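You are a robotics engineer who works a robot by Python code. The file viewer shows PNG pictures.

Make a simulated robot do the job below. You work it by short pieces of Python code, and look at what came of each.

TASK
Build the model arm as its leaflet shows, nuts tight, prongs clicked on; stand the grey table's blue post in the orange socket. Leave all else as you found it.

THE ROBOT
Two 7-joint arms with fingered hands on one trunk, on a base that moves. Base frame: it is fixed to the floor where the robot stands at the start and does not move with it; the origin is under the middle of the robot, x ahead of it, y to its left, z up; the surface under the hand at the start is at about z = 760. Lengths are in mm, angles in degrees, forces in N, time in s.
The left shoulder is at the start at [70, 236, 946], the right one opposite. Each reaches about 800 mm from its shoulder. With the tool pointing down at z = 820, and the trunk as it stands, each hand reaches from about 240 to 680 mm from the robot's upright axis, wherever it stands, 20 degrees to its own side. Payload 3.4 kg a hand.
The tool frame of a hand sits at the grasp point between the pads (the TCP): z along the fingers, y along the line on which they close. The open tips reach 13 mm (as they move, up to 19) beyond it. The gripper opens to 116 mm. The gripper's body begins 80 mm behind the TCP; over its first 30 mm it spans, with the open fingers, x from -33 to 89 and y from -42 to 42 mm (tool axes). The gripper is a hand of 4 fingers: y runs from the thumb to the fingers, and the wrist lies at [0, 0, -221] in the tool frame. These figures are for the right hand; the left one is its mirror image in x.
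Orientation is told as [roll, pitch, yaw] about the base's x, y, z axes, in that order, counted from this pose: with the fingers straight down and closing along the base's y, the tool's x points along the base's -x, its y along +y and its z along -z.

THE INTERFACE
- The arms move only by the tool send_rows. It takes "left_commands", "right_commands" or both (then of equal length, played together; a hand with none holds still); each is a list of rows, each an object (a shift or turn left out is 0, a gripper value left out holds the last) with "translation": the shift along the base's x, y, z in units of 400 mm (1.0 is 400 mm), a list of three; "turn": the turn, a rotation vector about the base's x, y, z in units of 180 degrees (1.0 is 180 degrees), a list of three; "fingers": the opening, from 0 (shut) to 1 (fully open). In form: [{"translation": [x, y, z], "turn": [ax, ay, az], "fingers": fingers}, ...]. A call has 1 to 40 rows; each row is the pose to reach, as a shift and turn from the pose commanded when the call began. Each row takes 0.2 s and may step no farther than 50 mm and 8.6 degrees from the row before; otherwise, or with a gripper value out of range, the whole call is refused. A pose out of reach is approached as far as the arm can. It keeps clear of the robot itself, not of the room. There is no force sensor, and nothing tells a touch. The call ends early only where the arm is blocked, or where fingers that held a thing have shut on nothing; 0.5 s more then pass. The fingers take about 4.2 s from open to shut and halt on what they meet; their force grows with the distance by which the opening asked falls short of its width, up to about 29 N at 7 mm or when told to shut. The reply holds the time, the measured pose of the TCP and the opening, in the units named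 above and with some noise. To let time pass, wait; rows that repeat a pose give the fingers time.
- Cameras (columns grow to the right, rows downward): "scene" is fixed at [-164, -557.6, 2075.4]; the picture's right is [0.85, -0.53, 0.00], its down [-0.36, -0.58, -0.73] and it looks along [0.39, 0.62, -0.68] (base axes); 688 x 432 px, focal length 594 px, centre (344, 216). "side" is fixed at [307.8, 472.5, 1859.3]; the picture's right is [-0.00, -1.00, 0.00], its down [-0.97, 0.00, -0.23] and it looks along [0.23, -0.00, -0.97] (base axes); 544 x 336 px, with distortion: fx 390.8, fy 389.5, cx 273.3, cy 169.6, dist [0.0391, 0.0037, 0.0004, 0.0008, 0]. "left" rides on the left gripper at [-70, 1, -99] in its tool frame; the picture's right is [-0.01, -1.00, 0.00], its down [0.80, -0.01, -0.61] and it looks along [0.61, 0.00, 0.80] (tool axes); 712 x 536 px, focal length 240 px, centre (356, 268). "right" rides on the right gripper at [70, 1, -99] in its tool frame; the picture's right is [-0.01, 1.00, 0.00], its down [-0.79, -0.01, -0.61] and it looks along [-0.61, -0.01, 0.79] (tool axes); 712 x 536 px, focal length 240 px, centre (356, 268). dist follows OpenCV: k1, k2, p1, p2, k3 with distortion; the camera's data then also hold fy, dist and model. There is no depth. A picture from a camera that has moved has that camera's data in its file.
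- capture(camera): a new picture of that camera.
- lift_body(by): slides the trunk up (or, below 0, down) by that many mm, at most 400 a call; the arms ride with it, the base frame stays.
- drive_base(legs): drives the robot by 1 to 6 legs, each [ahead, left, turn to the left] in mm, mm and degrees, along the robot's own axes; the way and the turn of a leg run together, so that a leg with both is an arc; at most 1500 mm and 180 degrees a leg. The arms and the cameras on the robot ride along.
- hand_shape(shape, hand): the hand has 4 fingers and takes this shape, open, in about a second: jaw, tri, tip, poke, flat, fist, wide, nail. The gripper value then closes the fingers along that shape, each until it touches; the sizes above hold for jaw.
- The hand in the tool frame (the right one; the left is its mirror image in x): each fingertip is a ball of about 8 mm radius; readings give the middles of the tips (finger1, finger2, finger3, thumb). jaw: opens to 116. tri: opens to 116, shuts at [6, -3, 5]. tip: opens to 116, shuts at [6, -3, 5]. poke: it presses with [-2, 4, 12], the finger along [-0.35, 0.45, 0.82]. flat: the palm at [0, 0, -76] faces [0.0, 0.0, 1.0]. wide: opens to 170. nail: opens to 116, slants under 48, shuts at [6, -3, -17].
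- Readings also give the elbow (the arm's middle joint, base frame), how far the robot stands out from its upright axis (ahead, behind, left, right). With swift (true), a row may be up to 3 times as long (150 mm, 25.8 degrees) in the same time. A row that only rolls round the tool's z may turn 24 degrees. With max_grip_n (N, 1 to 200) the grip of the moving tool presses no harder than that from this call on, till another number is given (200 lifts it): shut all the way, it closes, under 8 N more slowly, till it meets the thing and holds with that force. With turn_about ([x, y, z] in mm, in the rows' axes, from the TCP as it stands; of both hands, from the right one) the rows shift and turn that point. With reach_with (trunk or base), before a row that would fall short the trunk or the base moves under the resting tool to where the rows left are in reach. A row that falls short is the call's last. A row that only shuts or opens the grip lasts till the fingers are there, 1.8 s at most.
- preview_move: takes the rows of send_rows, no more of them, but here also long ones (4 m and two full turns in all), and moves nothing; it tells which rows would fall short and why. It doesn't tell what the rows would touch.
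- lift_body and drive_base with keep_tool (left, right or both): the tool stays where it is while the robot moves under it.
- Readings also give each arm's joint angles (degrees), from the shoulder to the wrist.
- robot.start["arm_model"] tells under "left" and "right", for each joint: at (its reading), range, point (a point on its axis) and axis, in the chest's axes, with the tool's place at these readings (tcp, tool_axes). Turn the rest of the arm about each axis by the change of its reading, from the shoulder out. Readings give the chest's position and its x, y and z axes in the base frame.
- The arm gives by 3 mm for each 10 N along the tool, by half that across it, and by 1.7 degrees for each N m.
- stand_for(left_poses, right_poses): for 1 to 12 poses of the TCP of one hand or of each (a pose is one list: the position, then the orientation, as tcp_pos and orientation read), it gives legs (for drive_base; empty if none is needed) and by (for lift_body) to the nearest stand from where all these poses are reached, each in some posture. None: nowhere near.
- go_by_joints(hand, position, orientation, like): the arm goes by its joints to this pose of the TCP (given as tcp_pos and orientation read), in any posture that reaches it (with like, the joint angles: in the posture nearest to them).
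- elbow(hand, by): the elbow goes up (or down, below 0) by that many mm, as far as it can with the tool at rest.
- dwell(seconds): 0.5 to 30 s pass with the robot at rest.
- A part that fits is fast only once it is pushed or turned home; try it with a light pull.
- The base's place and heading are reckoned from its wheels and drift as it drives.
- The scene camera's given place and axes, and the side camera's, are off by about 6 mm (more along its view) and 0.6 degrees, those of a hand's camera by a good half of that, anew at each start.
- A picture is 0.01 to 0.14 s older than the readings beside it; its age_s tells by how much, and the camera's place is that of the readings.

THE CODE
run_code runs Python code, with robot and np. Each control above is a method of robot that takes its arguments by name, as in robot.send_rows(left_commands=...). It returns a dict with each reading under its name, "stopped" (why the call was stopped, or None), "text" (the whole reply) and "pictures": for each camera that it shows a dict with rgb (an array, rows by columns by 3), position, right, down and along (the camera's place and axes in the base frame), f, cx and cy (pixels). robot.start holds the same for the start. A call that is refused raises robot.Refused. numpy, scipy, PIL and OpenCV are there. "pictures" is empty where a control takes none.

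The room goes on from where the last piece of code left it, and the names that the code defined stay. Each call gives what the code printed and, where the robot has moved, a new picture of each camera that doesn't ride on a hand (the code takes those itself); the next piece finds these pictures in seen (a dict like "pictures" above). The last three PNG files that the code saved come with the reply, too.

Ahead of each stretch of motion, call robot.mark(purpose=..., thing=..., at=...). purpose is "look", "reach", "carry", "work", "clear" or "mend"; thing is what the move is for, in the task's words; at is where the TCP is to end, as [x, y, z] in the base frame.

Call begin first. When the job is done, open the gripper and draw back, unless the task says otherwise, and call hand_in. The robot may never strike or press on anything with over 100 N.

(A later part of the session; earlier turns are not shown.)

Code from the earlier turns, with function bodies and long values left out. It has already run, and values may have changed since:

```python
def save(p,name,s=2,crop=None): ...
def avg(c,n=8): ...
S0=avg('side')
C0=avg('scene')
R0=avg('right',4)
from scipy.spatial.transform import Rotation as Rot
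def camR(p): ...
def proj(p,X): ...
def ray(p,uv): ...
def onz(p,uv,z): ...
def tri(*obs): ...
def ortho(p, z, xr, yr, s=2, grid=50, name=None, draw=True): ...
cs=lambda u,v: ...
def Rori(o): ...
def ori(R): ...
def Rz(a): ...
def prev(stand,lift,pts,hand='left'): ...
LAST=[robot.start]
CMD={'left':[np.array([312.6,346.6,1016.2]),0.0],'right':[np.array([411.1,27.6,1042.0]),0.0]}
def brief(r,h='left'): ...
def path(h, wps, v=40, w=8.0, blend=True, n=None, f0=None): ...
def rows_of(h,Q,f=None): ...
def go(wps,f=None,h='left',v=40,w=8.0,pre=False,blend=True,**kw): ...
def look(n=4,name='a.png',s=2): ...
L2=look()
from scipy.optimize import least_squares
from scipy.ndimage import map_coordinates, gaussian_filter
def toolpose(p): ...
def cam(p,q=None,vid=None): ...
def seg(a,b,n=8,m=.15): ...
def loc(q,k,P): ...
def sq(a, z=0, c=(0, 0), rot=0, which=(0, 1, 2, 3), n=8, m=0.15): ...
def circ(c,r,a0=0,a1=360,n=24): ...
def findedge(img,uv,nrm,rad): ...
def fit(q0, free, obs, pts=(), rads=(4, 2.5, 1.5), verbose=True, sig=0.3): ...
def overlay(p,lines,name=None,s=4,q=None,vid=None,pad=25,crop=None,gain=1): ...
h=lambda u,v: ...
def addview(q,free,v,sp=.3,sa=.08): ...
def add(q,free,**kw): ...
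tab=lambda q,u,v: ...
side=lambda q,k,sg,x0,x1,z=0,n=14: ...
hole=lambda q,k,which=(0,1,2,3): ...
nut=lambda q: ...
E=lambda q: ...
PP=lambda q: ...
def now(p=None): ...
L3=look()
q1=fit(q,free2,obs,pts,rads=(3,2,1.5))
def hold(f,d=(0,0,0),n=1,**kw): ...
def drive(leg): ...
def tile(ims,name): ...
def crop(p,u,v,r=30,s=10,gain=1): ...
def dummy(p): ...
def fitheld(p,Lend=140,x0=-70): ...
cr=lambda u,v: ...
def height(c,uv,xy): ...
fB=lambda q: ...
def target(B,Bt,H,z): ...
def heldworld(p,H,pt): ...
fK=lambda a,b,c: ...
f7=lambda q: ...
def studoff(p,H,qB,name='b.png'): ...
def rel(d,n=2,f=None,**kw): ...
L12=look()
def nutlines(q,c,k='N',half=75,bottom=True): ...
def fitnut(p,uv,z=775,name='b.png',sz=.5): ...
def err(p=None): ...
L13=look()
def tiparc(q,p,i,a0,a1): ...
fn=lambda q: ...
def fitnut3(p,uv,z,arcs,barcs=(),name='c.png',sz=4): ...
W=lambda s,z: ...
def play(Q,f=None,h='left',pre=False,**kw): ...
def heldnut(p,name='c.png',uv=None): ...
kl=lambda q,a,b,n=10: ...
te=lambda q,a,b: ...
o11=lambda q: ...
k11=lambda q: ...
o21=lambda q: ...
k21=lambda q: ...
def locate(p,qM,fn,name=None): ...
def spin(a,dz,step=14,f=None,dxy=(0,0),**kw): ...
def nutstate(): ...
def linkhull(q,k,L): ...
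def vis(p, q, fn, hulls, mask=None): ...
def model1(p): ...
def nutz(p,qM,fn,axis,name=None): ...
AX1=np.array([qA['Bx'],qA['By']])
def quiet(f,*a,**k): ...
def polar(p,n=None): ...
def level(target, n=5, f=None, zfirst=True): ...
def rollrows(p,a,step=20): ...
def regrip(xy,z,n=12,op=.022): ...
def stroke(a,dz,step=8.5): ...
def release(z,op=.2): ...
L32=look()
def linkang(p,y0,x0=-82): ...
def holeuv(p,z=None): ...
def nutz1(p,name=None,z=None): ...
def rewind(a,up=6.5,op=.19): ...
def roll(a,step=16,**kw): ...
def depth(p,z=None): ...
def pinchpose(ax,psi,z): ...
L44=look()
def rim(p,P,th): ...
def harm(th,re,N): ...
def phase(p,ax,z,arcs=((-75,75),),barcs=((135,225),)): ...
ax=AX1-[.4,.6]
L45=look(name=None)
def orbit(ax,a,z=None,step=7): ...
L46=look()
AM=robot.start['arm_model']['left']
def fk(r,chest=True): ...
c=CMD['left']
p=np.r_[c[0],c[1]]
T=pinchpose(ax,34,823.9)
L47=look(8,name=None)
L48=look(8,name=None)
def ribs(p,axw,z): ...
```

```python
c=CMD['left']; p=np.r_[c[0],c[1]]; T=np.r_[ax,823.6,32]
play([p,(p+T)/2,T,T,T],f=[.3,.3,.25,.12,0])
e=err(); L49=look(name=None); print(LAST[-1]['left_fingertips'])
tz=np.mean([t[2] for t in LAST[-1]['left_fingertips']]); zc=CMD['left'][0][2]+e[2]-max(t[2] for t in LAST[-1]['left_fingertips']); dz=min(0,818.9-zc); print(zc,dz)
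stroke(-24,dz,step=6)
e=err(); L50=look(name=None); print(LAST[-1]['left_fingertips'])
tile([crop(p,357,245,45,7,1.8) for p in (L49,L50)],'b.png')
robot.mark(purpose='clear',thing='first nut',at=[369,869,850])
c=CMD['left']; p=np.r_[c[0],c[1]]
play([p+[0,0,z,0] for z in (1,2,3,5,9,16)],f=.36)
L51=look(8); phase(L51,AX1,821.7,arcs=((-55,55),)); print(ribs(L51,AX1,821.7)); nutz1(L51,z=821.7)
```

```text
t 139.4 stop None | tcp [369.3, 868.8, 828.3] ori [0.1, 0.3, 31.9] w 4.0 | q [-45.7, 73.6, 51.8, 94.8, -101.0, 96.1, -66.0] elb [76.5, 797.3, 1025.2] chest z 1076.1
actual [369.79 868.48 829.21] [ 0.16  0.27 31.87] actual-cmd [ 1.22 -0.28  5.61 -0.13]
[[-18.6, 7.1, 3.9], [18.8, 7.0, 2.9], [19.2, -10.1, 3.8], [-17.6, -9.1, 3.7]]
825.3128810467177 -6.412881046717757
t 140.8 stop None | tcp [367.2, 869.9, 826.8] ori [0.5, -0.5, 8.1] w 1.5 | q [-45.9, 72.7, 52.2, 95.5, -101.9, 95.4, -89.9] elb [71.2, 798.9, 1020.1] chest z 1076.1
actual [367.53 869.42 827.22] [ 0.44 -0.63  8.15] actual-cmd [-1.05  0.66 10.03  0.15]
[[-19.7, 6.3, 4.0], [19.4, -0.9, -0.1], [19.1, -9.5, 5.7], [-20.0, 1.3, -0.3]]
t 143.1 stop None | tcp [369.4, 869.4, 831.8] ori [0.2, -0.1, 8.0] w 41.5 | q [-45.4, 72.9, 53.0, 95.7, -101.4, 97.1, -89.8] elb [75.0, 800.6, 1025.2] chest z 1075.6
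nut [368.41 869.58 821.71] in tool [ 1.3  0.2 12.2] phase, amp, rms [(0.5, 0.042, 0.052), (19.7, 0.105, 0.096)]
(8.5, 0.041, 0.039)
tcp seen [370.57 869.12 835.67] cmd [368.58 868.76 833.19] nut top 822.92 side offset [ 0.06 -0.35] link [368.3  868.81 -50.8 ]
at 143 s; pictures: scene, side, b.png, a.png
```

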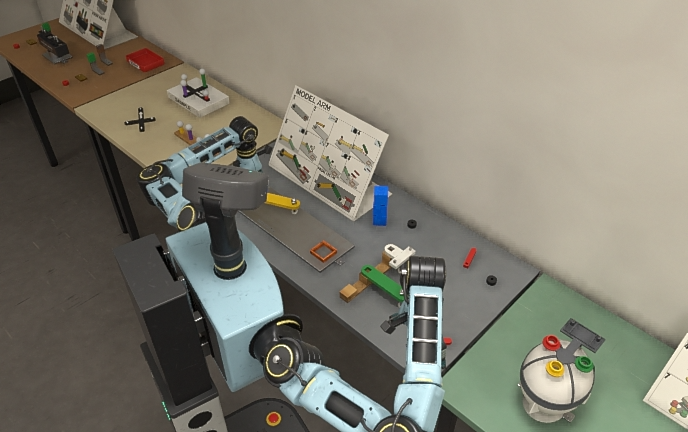

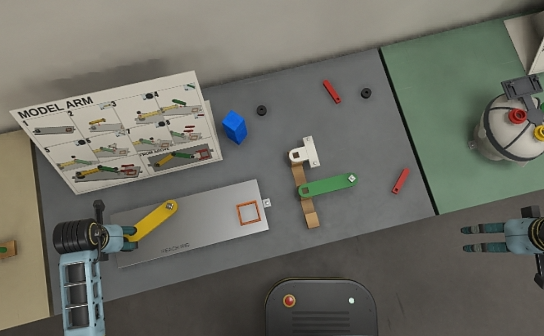

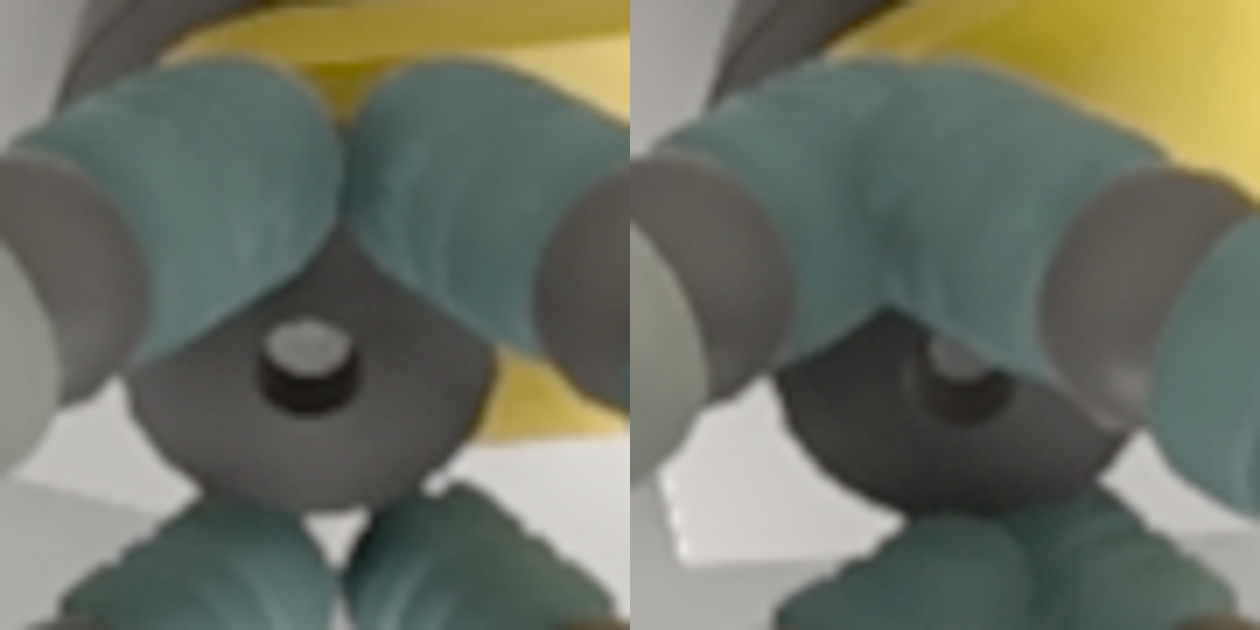

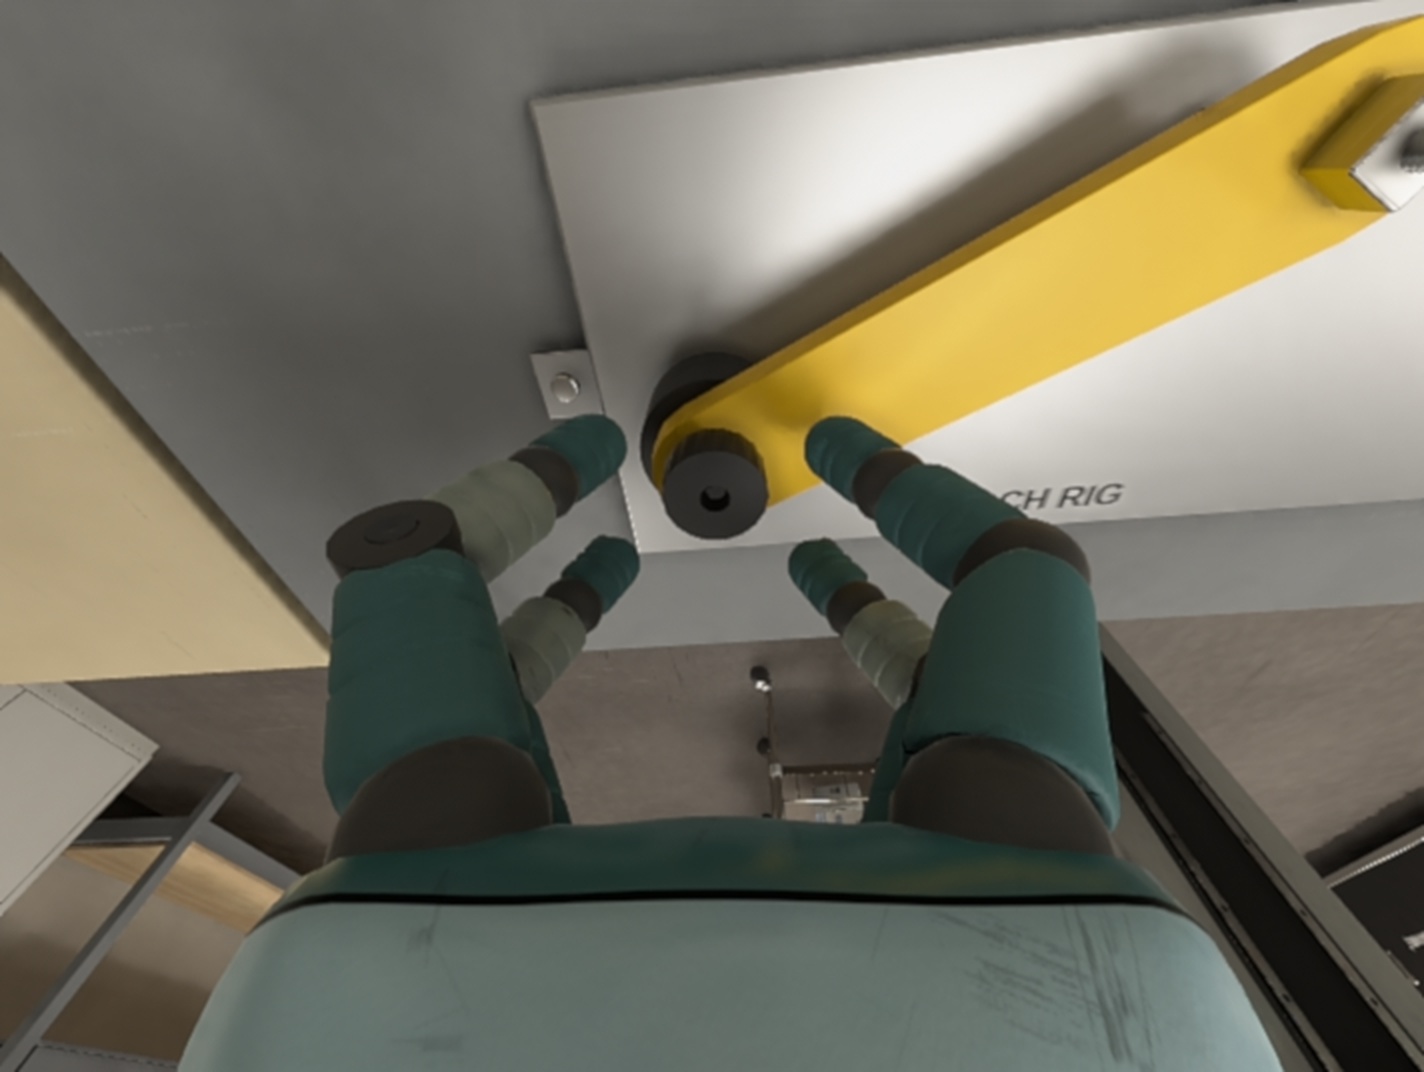

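```python
c2=cam(L2,q1,'v2'); c3=cam(L3,q1,'v3')
G0=np.array([q1['Gx'],q1['Gy'],0]); inG=lambda P:(Rz(-q1['Gt'])@(P-G0)).round(1)
print('crossbar corners',[inG(onz(c2,h(*u),822.3)) for u in ((1257,330),(1204,427),(1362,333))],'bottom',inG(onz(c2,h(1175,411),810.3)), inG(tri((c2,h(1175,411)),(c3,h(1362,519)))[0]))
print('peg top',inG(onz(c2,h(1295,395),834)))
print('side cam',[inG(onz(S0,(210+u/7,70+v/7),822)+[2,2,0]) for u,v in ((604,595),(648,476),(710,459),(771,668),(708,687),(686,485),(733,652),(668,843),(993,760))])
def onx(p,uv,x):
    c=cam(dummy(p)); v=ray(c,uv); return (c['position']+v*(x-c['position'][0])/v[0]).round(1)
for p,pts_ in ((L32,[(577,442),(528,472),(440,535),(380,570)]),(L32,[(858,445),(900,475),(1030,555)]),(L13,[(620,445),(572,472),(430,540)])):
    print(p['rd']['left_grip_width'],[onx(p,h(*u),-19) for u in pts_])
tile([crop(L2,640,180,70,7)],'a.png')
```

```text
crossbar corners [array([ 30.1,  54.4, 822.3]), array([ 56.8,  57.7, 822.3]), array([ 30.7,  81.8, 822.3])] bottom [ 57.1  58.6 810.3] [ 56.6  57.2 811.6]
peg top [ 42.6  62.3 834. ]
side cam [array([  2.1, 100.9, 822. ]), array([ 31.9, 144. , 822. ]), array([ 57.7, 144.7, 822. ]), array([ 57.4,  56. , 822. ]), array([ 31.6,  54.7, 822. ]), array([ 45.5, 136.6, 822. ]), array([ 44.8,  65.9, 822. ]), array([ -0.1,  -1.1, 822. ]), array([130.3,  -0.8, 822. ])]
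51.4 [array([-19. , -33.9,  -5.5]), array([-19. , -41.3,   9. ]), array([-19. , -50.2,  31.6]), array([-19. , -55.7,  41.1])]
51.4 [array([-19. ,  34. ,  -5.7]), array([-19. ,  39.9,   8.4]), array([-19. ,  54.3,  35.4])]
30.0 [array([-19. , -23.4,  -4.2]), array([-19. , -31.8,   8.7]), array([-19. , -51.3,  33. ])]
at 143 s; pictures: a.png
```

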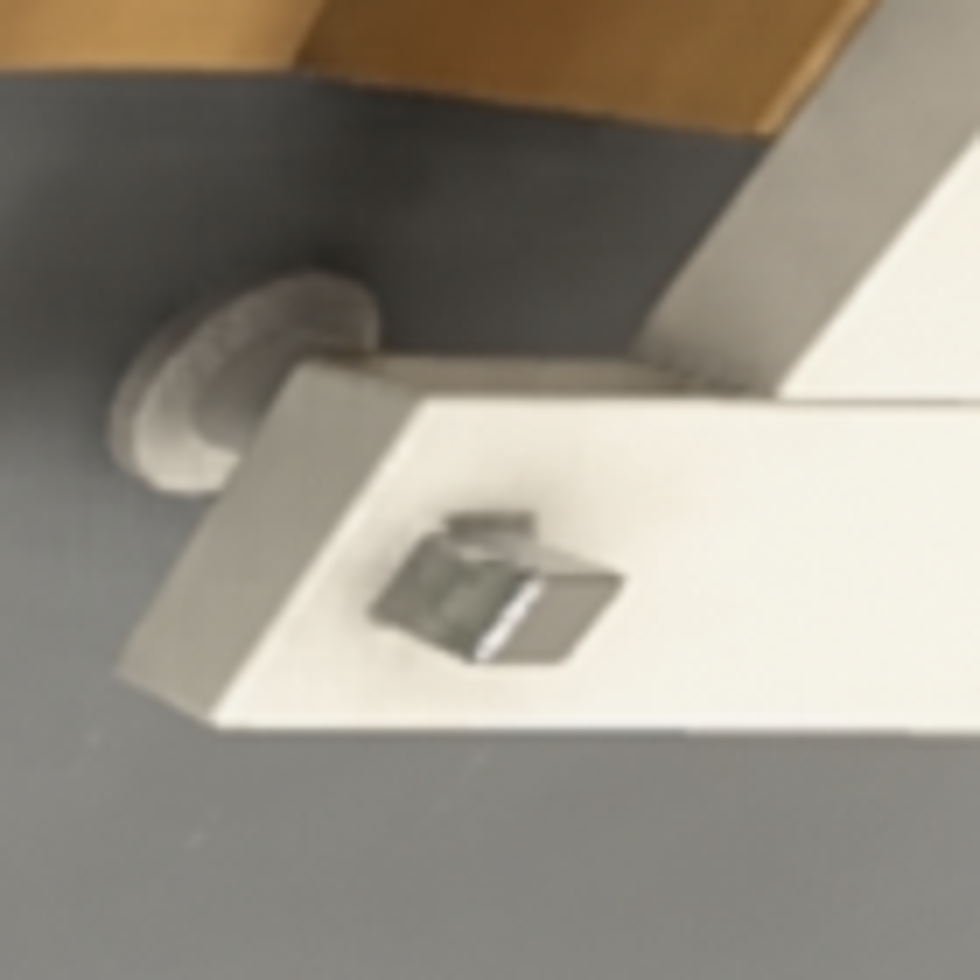

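```python
robot.mark(purpose='reach',thing='green link of the model arm',at=[522,320.5,810])
go([(385,830,866,18),(515,340,866,100),(522,320.5,848,104.3)],f=.415,v=42,w=8.4,pre=True)
e=err(); L52=look()
def fitlink(p,x,y,z,t,L,name='b.png'):
    q=dict(a=8.34,b=19.07,th=11.1); fr={}; add(q,fr,Gx=(x,5),Gy=(y,5),Gz=(z,1.5),Gt=(t,2))
    f=lambda q:[side(q,'G',s,3,L-10) for s in(-1,1)]+[loc(q,'G',l) for l in sq(q['a'],z=-q['th'])]
    q=fit(q,fr,[(p,None,f)],rads=(5,3,1.5)); overlay(p,f(q),name); return q
qG=fitlink(L52,505,387.3,810.5,-75.7,130)
```

```text
left hand would fall short: row 13, 14, 15, 16 (row 13: joint 1, 2 at its end (1 is at the shoulder); short by 12.0 mm and 2.0 degrees; another posture of the arm reaches the last pose; with reach_with the robot looks for a place from which the rows are in reach)
left fingertips at the last pose, as now bent (base frame): [[490.0, 333.0, 844.0], [499.0, 296.0, 843.0], [556.0, 310.0, 843.0], [546.0, 346.0, 843.0]]
Traceback (most recent call last):
  File "code60", line 3, in <module>
    go([(385,830,866,18),(515,340,866,100),(522,320.5,848,104.3)],f=.415,v=42,w=8.4,pre=True)
    ~~^^^^^^^^^^^^^^^^^^^^^^^^^^^^^^^^^^^^^^^^^^^^^^^^^^^^^^^^^^^^^^^^^^^^^^^^^^^^^^^^^^^^^^^
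  File "code6", line 42, in go
    def go(wps,f=None,h='left',v=40,w=8.0,pre=False,blend=True,**kw): return play(path(h,wps,v,w,blend),f,h,pre,**kw)
                                                                             ~~~~^^^^^^^^^^^^^^^^^^^^^^^^^^^^^^^^^^^^
  File "code30", line 6, in play
    if not t.startswith('every row'): print(t); raise RuntimeError('preview')
                                                ^^^^^^^^^^^^^^^^^^^^^^^^^^^^^
RuntimeError: preview
at 143 s; pictures: scene, side
```

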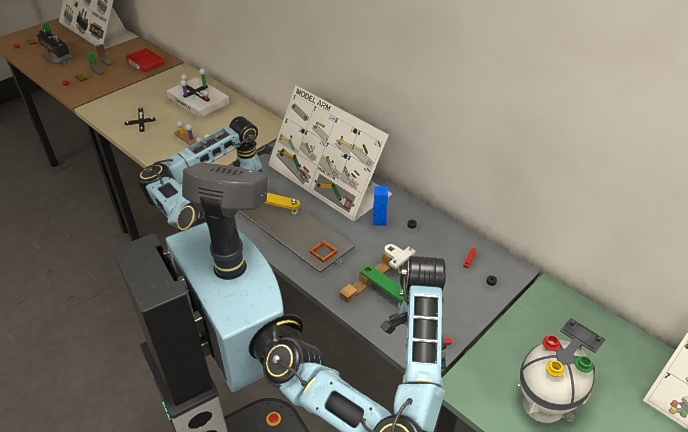

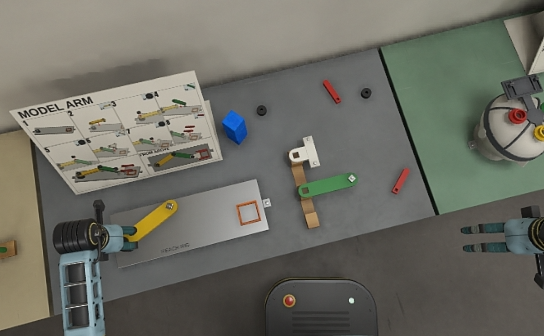

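```python
print('head red ring',tri((S0,(1553/3,348/3)),(C0,(552,342))),'yellow ring',tri((S0,(1622/3,398/3)),(C0,(555,368))),'tab',onz(S0,(1413/3,435/3),762))
print('nut2',onz(S0,(210+361/7,70+276/7),774.4),'nut3',onz(S0,(210+1096/7,70+155/7),774.4),'prong2',onz(S0,(210+896/7,70+203/7),772),onz(S0,(210+803/7,70+70/7),772),'prong1',onz(S0,(210+1305/7,70+836/7),772),onz(S0,(210+1385/7,70+688/7),772))
def emu(stand,pts,lift=0,hand='left'):
    b=LAST[-1]['robot x, y, heading']; Q=[]
    for x,y,z,yaw in pts:
        q=Rz(b[2]-stand[2])@(np.array([x,y,z-lift])-[stand[0],stand[1],0])+[b[0],b[1],0]; Q.append(np.r_[q,yaw+b[2]-stand[2]])
    try: print(robot.preview_move(**{hand+'_commands':rows_of(hand,np.array(Q))})['text'].split('\n')[0])
    except robot.Refused as e: print('ref',e)
    return Q
for B in ((190,80,-8),(190,60,0),(200,120,-10)):
    print(B)
    g=[(522,320,880,104),(522,320,810,104)]
    emu(B,g+[(522,320,890,104),(450,680,880,74),(450,680,820,74),(500,560,880,100),(640,440,880,150),(752,507,860,180),(752,507,774,180)])
    emu(B,g+[(469,747,850,260),(469,747,835,100),(469,747,835,-20),(612,365,850,104),(612,365,822,104)])
    emu(B,g+[(440,580,850,104),(805,195,850,150),(805,195,774,150),(432,623,860,280),(432,623,848,-20)])
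    emu(B,g+[(432,623,860,80),(525,118,850,149),(525,118,774,149),(405,560,840,104),(805,290,850,212),(805,290,774,212),(475,570,840,104),(675,578,880,140),(445,542,880,104)])
```

```text
head red ring (array([ 662.1, -126.7,  943.1]), [array([ 0.2, -0.3]), array([-0.3,  0.2])]) yellow ring (array([ 620.1, -177.6,  938.4]), [array([ 0.1, -0.2]), array([-0.2,  0.1])]) tab [ 642.60787548 -100.81937574  762.        ]
nut2 [750.62632959 506.6417125  774.4       ] nut3 [804.84105093 193.59667752 774.4       ] prong2 [784.28366104 278.95924634 772.        ] [846.0881111  316.66503367 772.        ] prong1 [509.36390176 125.89792913 772.        ] [570.72756021  89.03530674 772.        ]
(190, 80, -8)
left hand would fall short: row 1, 2, 3, 4 (row 1: joint 4 at its end (1 is at the shoulder); short by 6.0 mm and 2.0 degrees; another posture of the arm reaches the last pose; with reach_with the robot looks for a place from which the rows are in reach)
left hand would fall short: row 1, 2 (row 1: joint 4 at its end (1 is at the shoulder); short by 6.0 mm and 2.0 degrees; another posture of the arm reaches the last pose; with reach_with the robot looks for a place from which the rows are in reach)
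left hand would fall short: row 1, 2, 3, 4, 5, 6 (row 1: joint 4 at its end (1 is at the shoulder); short by 6.0 mm and 2.0 degrees; another posture of the arm reaches the last pose; with reach_with the robot looks for a place from which the rows are in reach)
left hand would fall short: row 1, 2, 3, 4, 5, 6, 8 (row 1: joint 4 at its end (1 is at the shoulder); short by 6.0 mm and 2.0 degrees; another posture of the arm reaches the last pose; with reach_with the robot looks for a place from which the rows are in reach)
(190, 60, 0)
left hand would fall short: row 9 (row 9: joint 1, 2 at its end (1 is at the shoulder); short by 12.0 mm and 0.0 degrees; another posture of the arm reaches the last pose; with reach_with the robot looks for a place from which the rows are in reach)
every row is in reach
left hand would fall short: row 4, 5, 6 (row 4: joint 1, 2 at its end (1 is at the shoulder); short by 102.0 mm and 8.0 degrees; another posture of the arm reaches the last pose; with reach_with the robot looks for a place from which the rows are in reach)
left hand would fall short: row 4, 6, 7 (row 4: joint 4 at its end (1 is at the shoulder); short by 269.0 mm and 36.0 degrees; another posture of the arm reaches the last pose; with reach_with the robot looks for a place from which the rows are in reach)
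(200, 120, -10)
left hand would fall short: row 1, 2, 3, 4 (row 1: joint 4 at its end (1 is at the shoulder); short by 56.0 mm and 18.0 degrees; another posture of the arm reaches the last pose; with reach_with the robot looks for a place from which the rows are in reach)
left hand would fall short: row 1, 2, 3 (row 1: joint 4 at its end (1 is at the shoulder); short by 56.0 mm and 18.0 degrees; another posture of the arm reaches the last pose; with reach_with the robot looks for a place from which the rows are in reach)
left hand would fall short: row 1, 2, 3, 4, 5, 6 (row 1: joint 4 at its end (1 is at the shoulder); short by 56.0 mm and 18.0 degrees; another posture of the arm reaches the last pose; with reach_with the robot looks for a place from which the rows are in reach)
left hand would fall short: row 1, 2, 3, 4, 5, 6, 7, 8 (row 1: joint 4 at its end (1 is at the shoulder); short by 56.0 mm and 18.0 degrees; another posture of the arm reaches the last pose; with reach_with the robot looks for a place from which the rows are in reach)
at 143 s; pictures: scene, side
```

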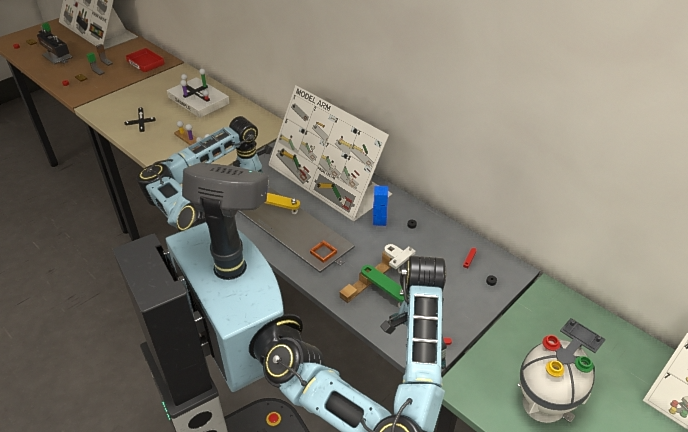

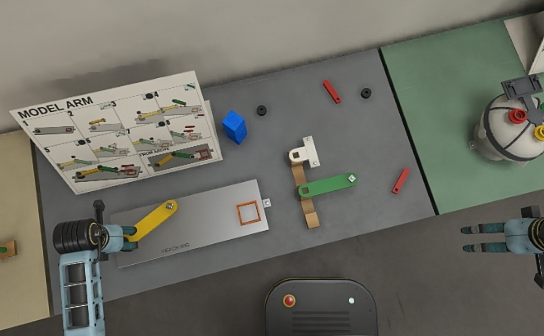

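```python
def fkq(q):
    P=np.array([AM['tcp'],AM['point'][3]],float); R=np.array(AM['tool_axes']).T
    for i in range(6,-1,-1):
        Ri=Rot.from_rotvec(np.array(AM['axis'][i])/np.linalg.norm(AM['axis'][i])*np.radians(q[i]-AM['at'][i])).as_matrix()
        P[0]=Ri@(P[0]-AM['point'][i])+AM['point'][i]; R=Ri@R
        if i<3: P[1]=Ri@(P[1]-AM['point'][i])+AM['point'][i]
    return P[0],R,P[1]
RG=np.array(AM['range'])
def ik(stand,pose,q0,ez=None,cz=1076):
    p=Rz(-stand[2])@(np.array(pose[:3])-[stand[0]+3,stand[1],cz]); Rt=Rori([0,0,pose[3]-stand[2]])
    def res(q):
        t,R,e=fkq(q); return np.r_[t-p,3*Rot.from_matrix(R@Rt.T).as_rotvec(degrees=True),.003*(q-q0),0 if ez is None else .05*(e[2]+cz-ez)]
    s=least_squares(res,np.clip(q0,RG[:,0]+1,RG[:,1]-1),bounds=(RG[:,0],RG[:,1])); t,R,e=fkq(s.x)
    return s.x.round(1),round(float(np.linalg.norm(t-p)),1),(Rz(stand[2])@e+[stand[0],stand[1],cz]).round()
A=LAST[-1]['robot x, y, heading']; B=(195,55,-2); qn=np.array(LAST[-1]['left_joint angles'])
q0=np.array([70,60,-70,130,-70,100,60.])
for pose in [(522,320,900,104),(522,320,810,104),(450,680,820,74),(469,747,835,100),(752,507,774,180),(612,365,822,104),(432,623,848,100),(805,195,774,150),(525,118,774,149),(405,560,835,104),(805,290,774,212),(675,578,870,140),(445,542,880,104)]:
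    print(pose,[ik(B,pose,q0,ez) for ez in (1020,1180)])
qs=ik(A,(369,869,900,15),qn)[0]; qe=ik(B,(522,320,900,104),q0,1040)[0]; print(qs,qe)
for s in np.linspace(0,1,7):
    t,R,e=fkq(qs+(qe-qs)*s); print((t+[A[0]+3,A[1],1076]).round(),ori(R).round(),(e+[A[0],A[1],1076]).round())
print('leg',onz(cam(L12),h(540,348),0),onz(cam(L12),h(533,345),0),onz(cam(L12),h(546,355),0),onz(cam(L13),h(530,358),0),onz(R0,h(722,255),0),onz(R0,h(738,252),0))
```

```text
(522, 320, 900, 104) [(array([ 28. ,  74.7, -14.8, 139.8, -88. , 109.3,  71.8]), 0.0, array([ 342.,  547., 1020.])), (array([ 155.8,   81.8, -147. ,  139.7,  -78.5,   90. ,   69.6]), 0.3, array([ 325.,  554., 1117.]))]
(522, 320, 810, 104) [(array([  12.9,   78.5,  -21.2,  139.8, -103.2,   93.4,   68.8]), 0.0, array([ 321.,  552., 1020.])), (array([ 135.1,   81.8, -147. ,  139.7,  -95.4,   77.8,   71.4]), 0.3, array([ 336.,  553., 1099.]))]
(450, 680, 820, 74) [(array([ 114.6,  120.9, -107.5,   95.3, -102. ,   95.2,  -38.2]), 0.0, array([ 177.,  539., 1020.])), (array([ 36. , 121.7, -70.8,  95.3, -64. ,  60.5, -42.5]), 0.0, array([ 217.,  536., 1180.]))]
(469, 747, 835, 100) [(array([ 130.5,  110.8, -115.2,   72.4, -106.9,   98.4,  -24.5]), 0.0, array([ 233.,  554., 1020.])), (array([ 10.7, 116.7, -56.3,  72.4, -46.4,  62.4, -33. ]), 0.0, array([ 277.,  542., 1180.]))]
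(752, 507, 774, 180) [(array([  67.5,   55.7,  -67.7,   58.3, -102.3,   86.5,   92.5]), 0.0, array([ 445.,  492., 1020.])), (array([ 108.7,   47.4, -147. ,   58.4,  -53.2,   63.1,   87.3]), 0.1, array([ 472.,  471., 1117.]))]
(612, 365, 822, 104) [(array([  42.8,   73.5,  -44.2,  117.8, -100.6,   95.4,   54.7]), 0.0, array([ 361.,  541., 1020.])), (array([ 134.9,   69.8, -147. ,  117.8,  -83.3,   71.4,   55.5]), 0.1, array([ 374.,  535., 1137.]))]
(432, 623, 848, 100) [(array([ 110.7,  128. , -100.6,  112. ,  -99.5,  100.3,   -3.7]), 0.0, array([ 145.,  525., 1020.])), (array([ 50.8, 129.8, -74.4, 112. , -72.4,  67. ,  -6. ]), 0.0, array([ 165.,  519., 1180.]))]
(805, 195, 774, 150) [(array([  76.6,   19. ,  -79.8,   51.5, -103.3,   86.6,   93.8]), 0.0, array([ 535.,  340., 1020.])), (array([ 104.1,    7.3, -147. ,   51.8,  -39. ,   61.5,   85.1]), 0.2, array([ 543.,  297., 1120.]))]
(525, 118, 774, 149) [(array([  76.4,   37.1,  -93.7,  126.3, -105.7,   86.8,  150.9]), 0.0, array([ 504.,  421., 1020.])), (array([ 117.1,   22. , -130.7,  126.3,  -84.5,   52.1,  154.2]), 0.0, array([ 515.,  361., 1180.]))]
(405, 560, 835, 104) [(array([ 106.4,  137.4, -101. ,  128.6,  -99.2,   97.8,    7.8]), 0.0, array([ 106.,  499., 1020.])), (array([ 56.7, 137. , -80. , 128.6, -78.8,  65. ,   7.2]), 0.0, array([ 130.,  499., 1180.]))]
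(805, 290, 774, 212) [(array([  75.3,   31.2,  -78. ,   55.8, -102.6,   86.6,  147.7]), 0.0, array([ 517.,  396., 1020.])), (array([ 105.6,   19.6, -147. ,   56. ,  -43.3,   60.9,  139.7]), 0.1, array([ 533.,  355., 1125.]))]
(675, 578, 870, 140) [(array([  47.3,   68.9,  -28.5,   74.1, -109.9,  105.4,   46.7]), 0.0, array([ 379.,  534., 1020.])), (array([ 134.2,   70.3, -147. ,   74.1,  -72.7,   80.3,   47.2]), 0.1, array([ 373.,  536., 1134.]))]
(445, 542, 880, 104) [(array([111.8, 127.2, -97.6, 127.5, -94.3, 106. ,  16.6]), 0.0, array([ 149.,  527., 1020.])), (array([ 55.4, 132.5, -67. , 127.5, -73.8,  73.5,  13.3]), 0.0, array([ 149.,  511., 1180.]))]
[-41.9  75.8  59.6  94.6 -99.5 107.4 -82.8] [ 34.3  79.  -22.  139.8 -86.  105.2  71.6]
[367. 870. 900.] [-0. -0. 15.] [  80.  802. 1035.]
[391. 812. 897.] [-2. -0. 30.] [  93.  801. 1028.]
[404. 754. 898.] [-3.  1. 45.] [ 107.  800. 1025.]
[405. 698. 900.] [-3.  2. 60.] [ 121.  799. 1025.]
[395. 648. 902.] [-2.  2. 75.] [ 134.  799. 1028.]
[375. 605. 902.] [-1.  2. 90.] [ 146.  798. 1033.]
[347. 572. 900.] [ -0.  -0. 106.] [ 155.  797. 1040.]
leg [488.65242609  79.73253412   0.        ] [480.34254757  69.41448609   0.        ] [503.38493652  84.90174483   0.        ] [479.85351237  76.3315583    0.        ] [477.56749984  47.75070159   0.        ] [472.4692488   80.71302655   0.        ]
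at 143 s; pictures: none, as the robot has not moved
```

```python
robot.mark(purpose='reach',thing='green link of the model arm',at=[522,320.5,810])
go([(372,850,893,20)],f=.415)
def joints(pose,like):
    y=(pose[3]+180)%360-180
    r=robot.go_by_joints(hand='left',position=[float(x) for x in pose[:3]],orientation=[0,0,float(y)],like=[float(x) for x in like]); CMD['left']=[np.array(pose[:3],float),float(pose[3])]; brief(r); return r
joints((347,572,893,106),qe); e=err()
A=LAST[-1]['robot x, y, heading']; d=Rz(-(A[2]+B[2])/2)@[B[0]-A[0],B[1]-A[1],0]; print(d)
if abs(e[2])<5:
    drive([float(d[0]),float(d[1]),B[2]-A[2]]); e=err(); L52=look()
```

```text
t 144.4 stop None | tcp [371.9, 850.7, 892.4] ori [0.1, -0.3, 19.9] w 47.4 | q [-41.5, 74.7, 58.3, 99.2, -99.4, 106.9, -74.0] elb [79.2, 801.7, 1027.5] chest z 1075.6
t 147.1 stop None | tcp [346.8, 571.2, 893.7] ori [0.0, -0.2, 105.6] w 47.7 | q [32.8, 80.0, -21.8, 140.5, -86.7, 103.8, 71.4] elb [158.0, 798.2, 1041.4] chest z 1076.5
actual [347.19 570.89 894.08] [ -0.02  -0.11 105.69] actual-cmd [ 0.19 -1.11  1.08 -0.31]
[ 170.29220763 -237.57460727    0.        ]
base [ 29.3 295.8  -0.2] -> [200.5  50.7  -2.4]
t 149.5 stop None | tcp [524.8, 317.0, 893.3] ori [0.2, -0.1, 103.4] w 47.7 | q [32.8, 80.0, -21.8, 140.5, -86.7, 103.8, 71.3] elb [342.1, 551.5, 1040.0] chest z 1075.6
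actual [524.99 316.3  894.03] [ -0.    -0.19 103.47] actual-cmd [-3.58  1.8   1.03 -0.33]
at 150 s; pictures: scene, side, a.png
```

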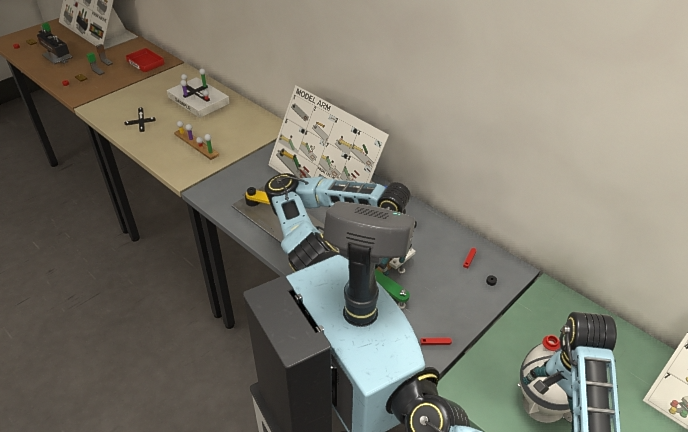

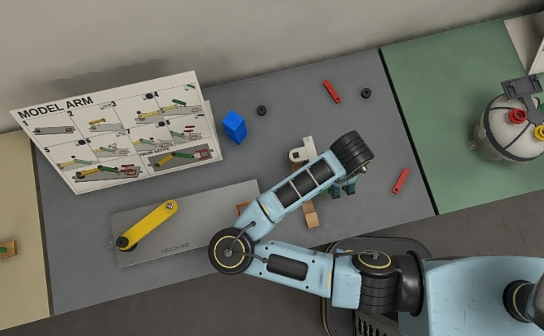

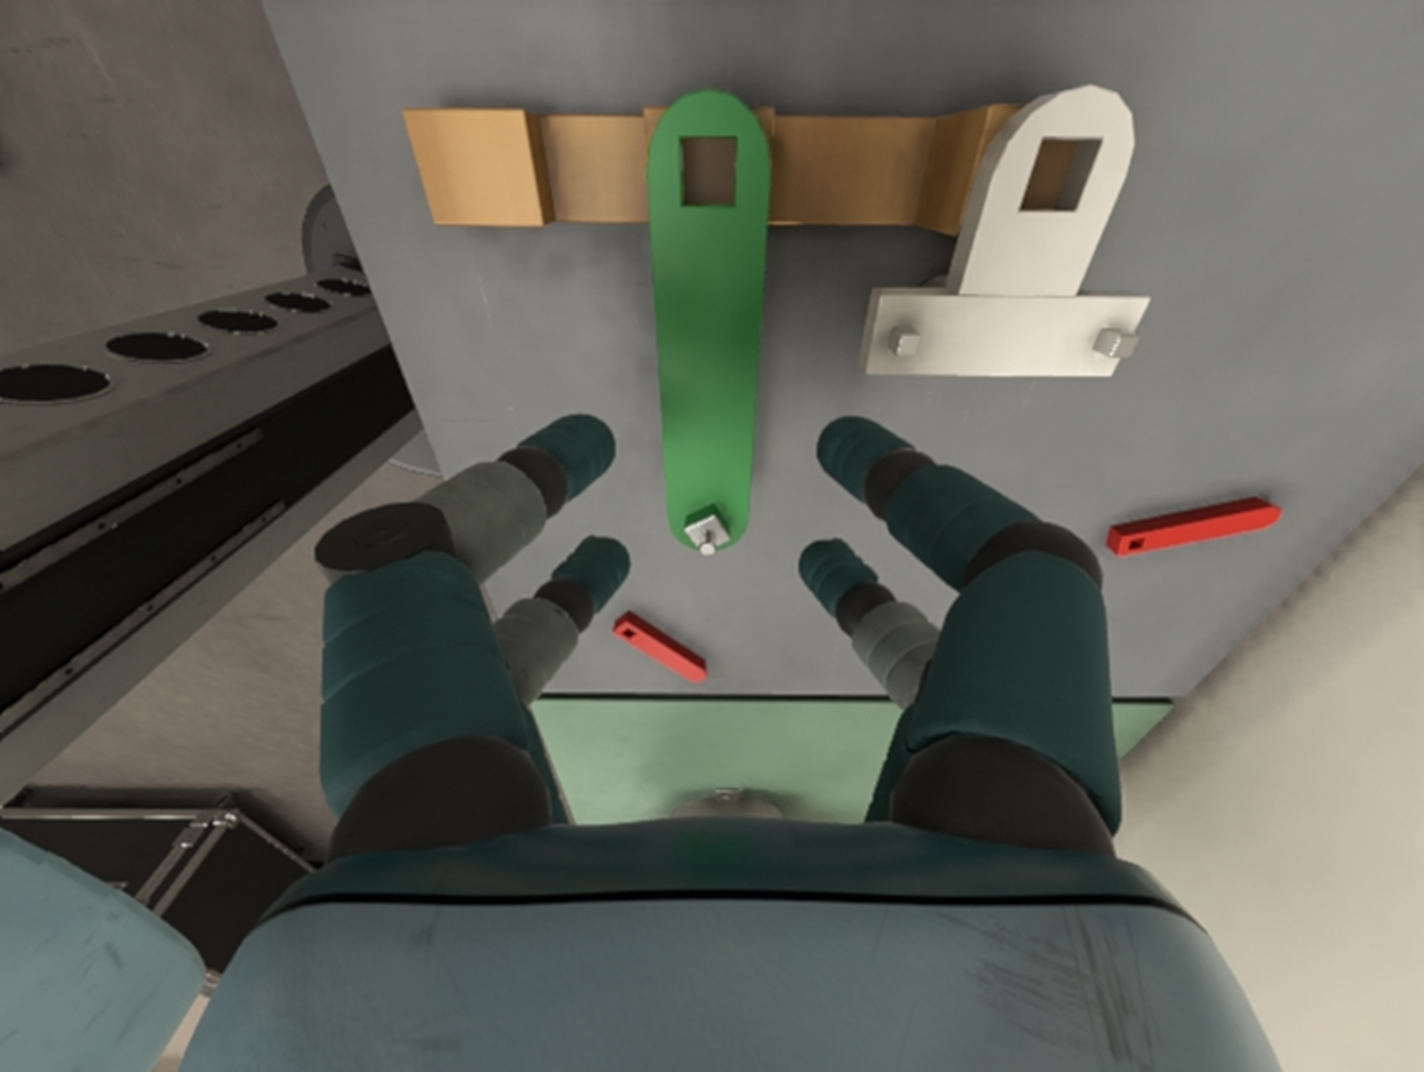

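```python
def resync():
    t,o=now(); CMD['left']=[(t+np.array(LAST[-1]['left_tcp_pos']))/2,float(o[2])]
resync()
def fitlink(p,x,y,z,t,L,name='b.png'):
    q=dict(a=8.34,b=19.07,th=11.1); fr={}; add(q,fr,Gx=(x,5),Gy=(y,5),Gz=(z,1.5),Gt=(t,2))
    f=lambda q:[side(q,'G',s,3,L-10) for s in(-1,1)]+[loc(q,'G',l) for l in sq(q['a'],z=-q['th'])]
    q=fit(q,fr,[(p,None,f)],rads=(5,3,1.5)); overlay(p,f(q),name); return q
c=cam(L52); P=onz(c,h(708,172),810.5); P2=onz(c,h(707,548),832); print(P,P2)
qG=fitlink(L52,P[0],P[1],810.5,np.degrees(np.arctan2(*(P2-P)[1::-1])),130)
P=onz(c,h(1060,175),822.5); q=dict(a=8.34,b=19.07,th=11.3); fr={}
add(q,fr,Wx=(P[0],5),Wy=(P[1],5),Wz=(822.5,.7),Wt=(qG['Gt'],2),c0=(31,2),c1=(57,2),cw=(45,3))
fW=lambda q:[loc(q,'W',l) for l in sq(q['a'])+[seg([3,s*q['b'],0],[28,s*q['b'],0]) for s in(1,-1)]+[seg([q['c0'],s*21,0],[q['c0'],s*44,0]) for s in(1,-1)]+[seg([q['c1'],-44,0],[q['c1'],44,0],16)]+[seg([32,s*q['cw'],0],[56,s*q['cw'],0]) for s in(1,-1)]]]
qW=fit(q,fr,[(L52,None,fW)]); overlay(L52,fW(qW),'c.png',s=6)
print('prong1',onz(c,h(628,634),772),onz(c,h(702,681),772),'prong2',onz(c,h(1136,544),772),onz(c,h(1281,513),772))
print(LAST[-1]['right_tcp_pos'])
g=np.r_[loc(qG,'G',[69,0,-.8]),qG['Gt']+180]; print(g)
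go([g+[0,0,45,0],g+[0,0,22,0]],v=25,pre=True)
e=err(); L53=look(); qG=fitlink(L53,qG['Gx'],qG['Gy'],810.5,qG['Gt'],130)
```

```text
Traceback (most recent call last):
  File "code64", line 13
    fW=lambda q:[loc(q,'W',l) for l in sq(q['a'])+[seg([3,s*q['b'],0],[28,s*q['b'],0]) for s in(1,-1)]+[seg([q['c0'],s*21,0],[q['c0'],s*44,0]) for s in(1,-1)]+[seg([q['c1'],-44,0],[q['c1'],44,0],16)]+[seg([32,s*q['cw'],0],[56,s*q['cw'],0]) for s in(1,-1)]]]
                                                                                                                                                                                                                                                                ^
SyntaxError: unmatched ']'
at 150 s; pictures: none, as the robot has not moved
```

```python
def resync():
    t,o=now(); CMD['left']=[(t+np.array(LAST[-1]['left_tcp_pos']))/2,float(o[2])]
resync()
def fitlink(p,x,y,z,t,L,name='b.png'):
    q=dict(a=8.34,b=19.07,th=11.1); fr={}; add(q,fr,Gx=(x,5),Gy=(y,5),Gz=(z,1.5),Gt=(t,2))
    f=lambda q:[side(q,'G',s,3,L-10) for s in(-1,1)]+[loc(q,'G',l) for l in sq(q['a'],z=-q['th'])]
    q=fit(q,fr,[(p,None,f)],rads=(5,3,1.5)); overlay(p,f(q),name); return q
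c=cam(L52); P=onz(c,h(708,172),810.5); P2=onz(c,h(707,548),832); print(P,P2)
qG=fitlink(L52,P[0],P[1],810.5,np.degrees(np.arctan2(*(P2-P)[1::-1])),130)
P=onz(c,h(1060,175),822.5); q=dict(a=8.34,b=19.07,th=11.3); fr={}
add(q,fr,Wx=(P[0],5),Wy=(P[1],5),Wz=(822.5,.7),Wt=(qG['Gt'],2),c0=(31,2),c1=(57,2),cw=(45,3))
def palmlines(q,hz=0):
    L=sq(q['a'],z=hz)+[seg([q['c1'],-44,0],[q['c1'],44,0],16)]
    for s in (1,-1): L+=[seg([3,s*q['b'],0],[28,s*q['b'],0]),seg([q['c0'],s*21,0],[q['c0'],s*44,0]),seg([32,s*q['cw'],0],[56,s*q['cw'],0])]
    return L
fW=lambda q:[loc(q,'W',l) for l in palmlines(q)]
qW=fit(q,fr,[(L52,None,fW)]); overlay(L52,fW(qW),'c.png',s=6)
print('prong1',onz(c,h(628,634),772),onz(c,h(702,681),772),'prong2',onz(c,h(1136,544),772),onz(c,h(1281,513),772))
print(LAST[-1]['right_tcp_pos'])
g=np.r_[loc(qG,'G',[69,0,-.8]),qG['Gt']+180]; print(g)
go([g+[0,0,55,0],g+[0,0,28,0]],v=25,pre=True)
e=err(); L53=look(); qG=fitlink(L53,qG['Gx'],qG['Gy'],810.5,qG['Gt'],130)
```

```text
[505.40211686 383.74824255 810.5       ] [536.41057379 256.88993249 832.        ]
Gx=505.44(0.06) Gy=384.27(0.05) Gz=811.84(0.44) Gt=-76.16(0.06)
med px [0.26]
Wx=603.16(0.18) Wy=407.45(0.06) Wz=823.28(0.32) Wt=-76.26(0.06) c0=31.22(0.08) c1=57.19(0.13) cw=44.19(0.10)
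med px [0.09]
prong1 [512.36913882 121.52721424 772.        ] [574.64760462  82.09768398 772.        ] prong2 [792.63008215 275.09555782 772.        ] [854.49168875 313.78857552 772.        ]
[513.6, -253.7, 1020.0]
[521.93934697 317.27367676 811.04408936 103.83500982]
t 151.7 stop None | tcp [523.3, 318.3, 837.4] ori [0.3, -0.2, 103.8] w 47.7 | q [24.1, 83.3, -26.9, 141.2, -95.8, 93.3, 70.2] elb [332.8, 554.7, 1044.3] chest z 1076.6
actual [524.57 318.01 837.9 ] [  0.1   -0.16 103.9 ] actual-cmd [ 2.63  0.74 -1.14  0.07]
Gx=507.77(0.05) Gy=384.99(0.04) Gz=810.89(0.25) Gt=-76.29(0.05)
med px [0.19]
at 152 s; pictures: scene, side, c.png, a.png, b.png
```

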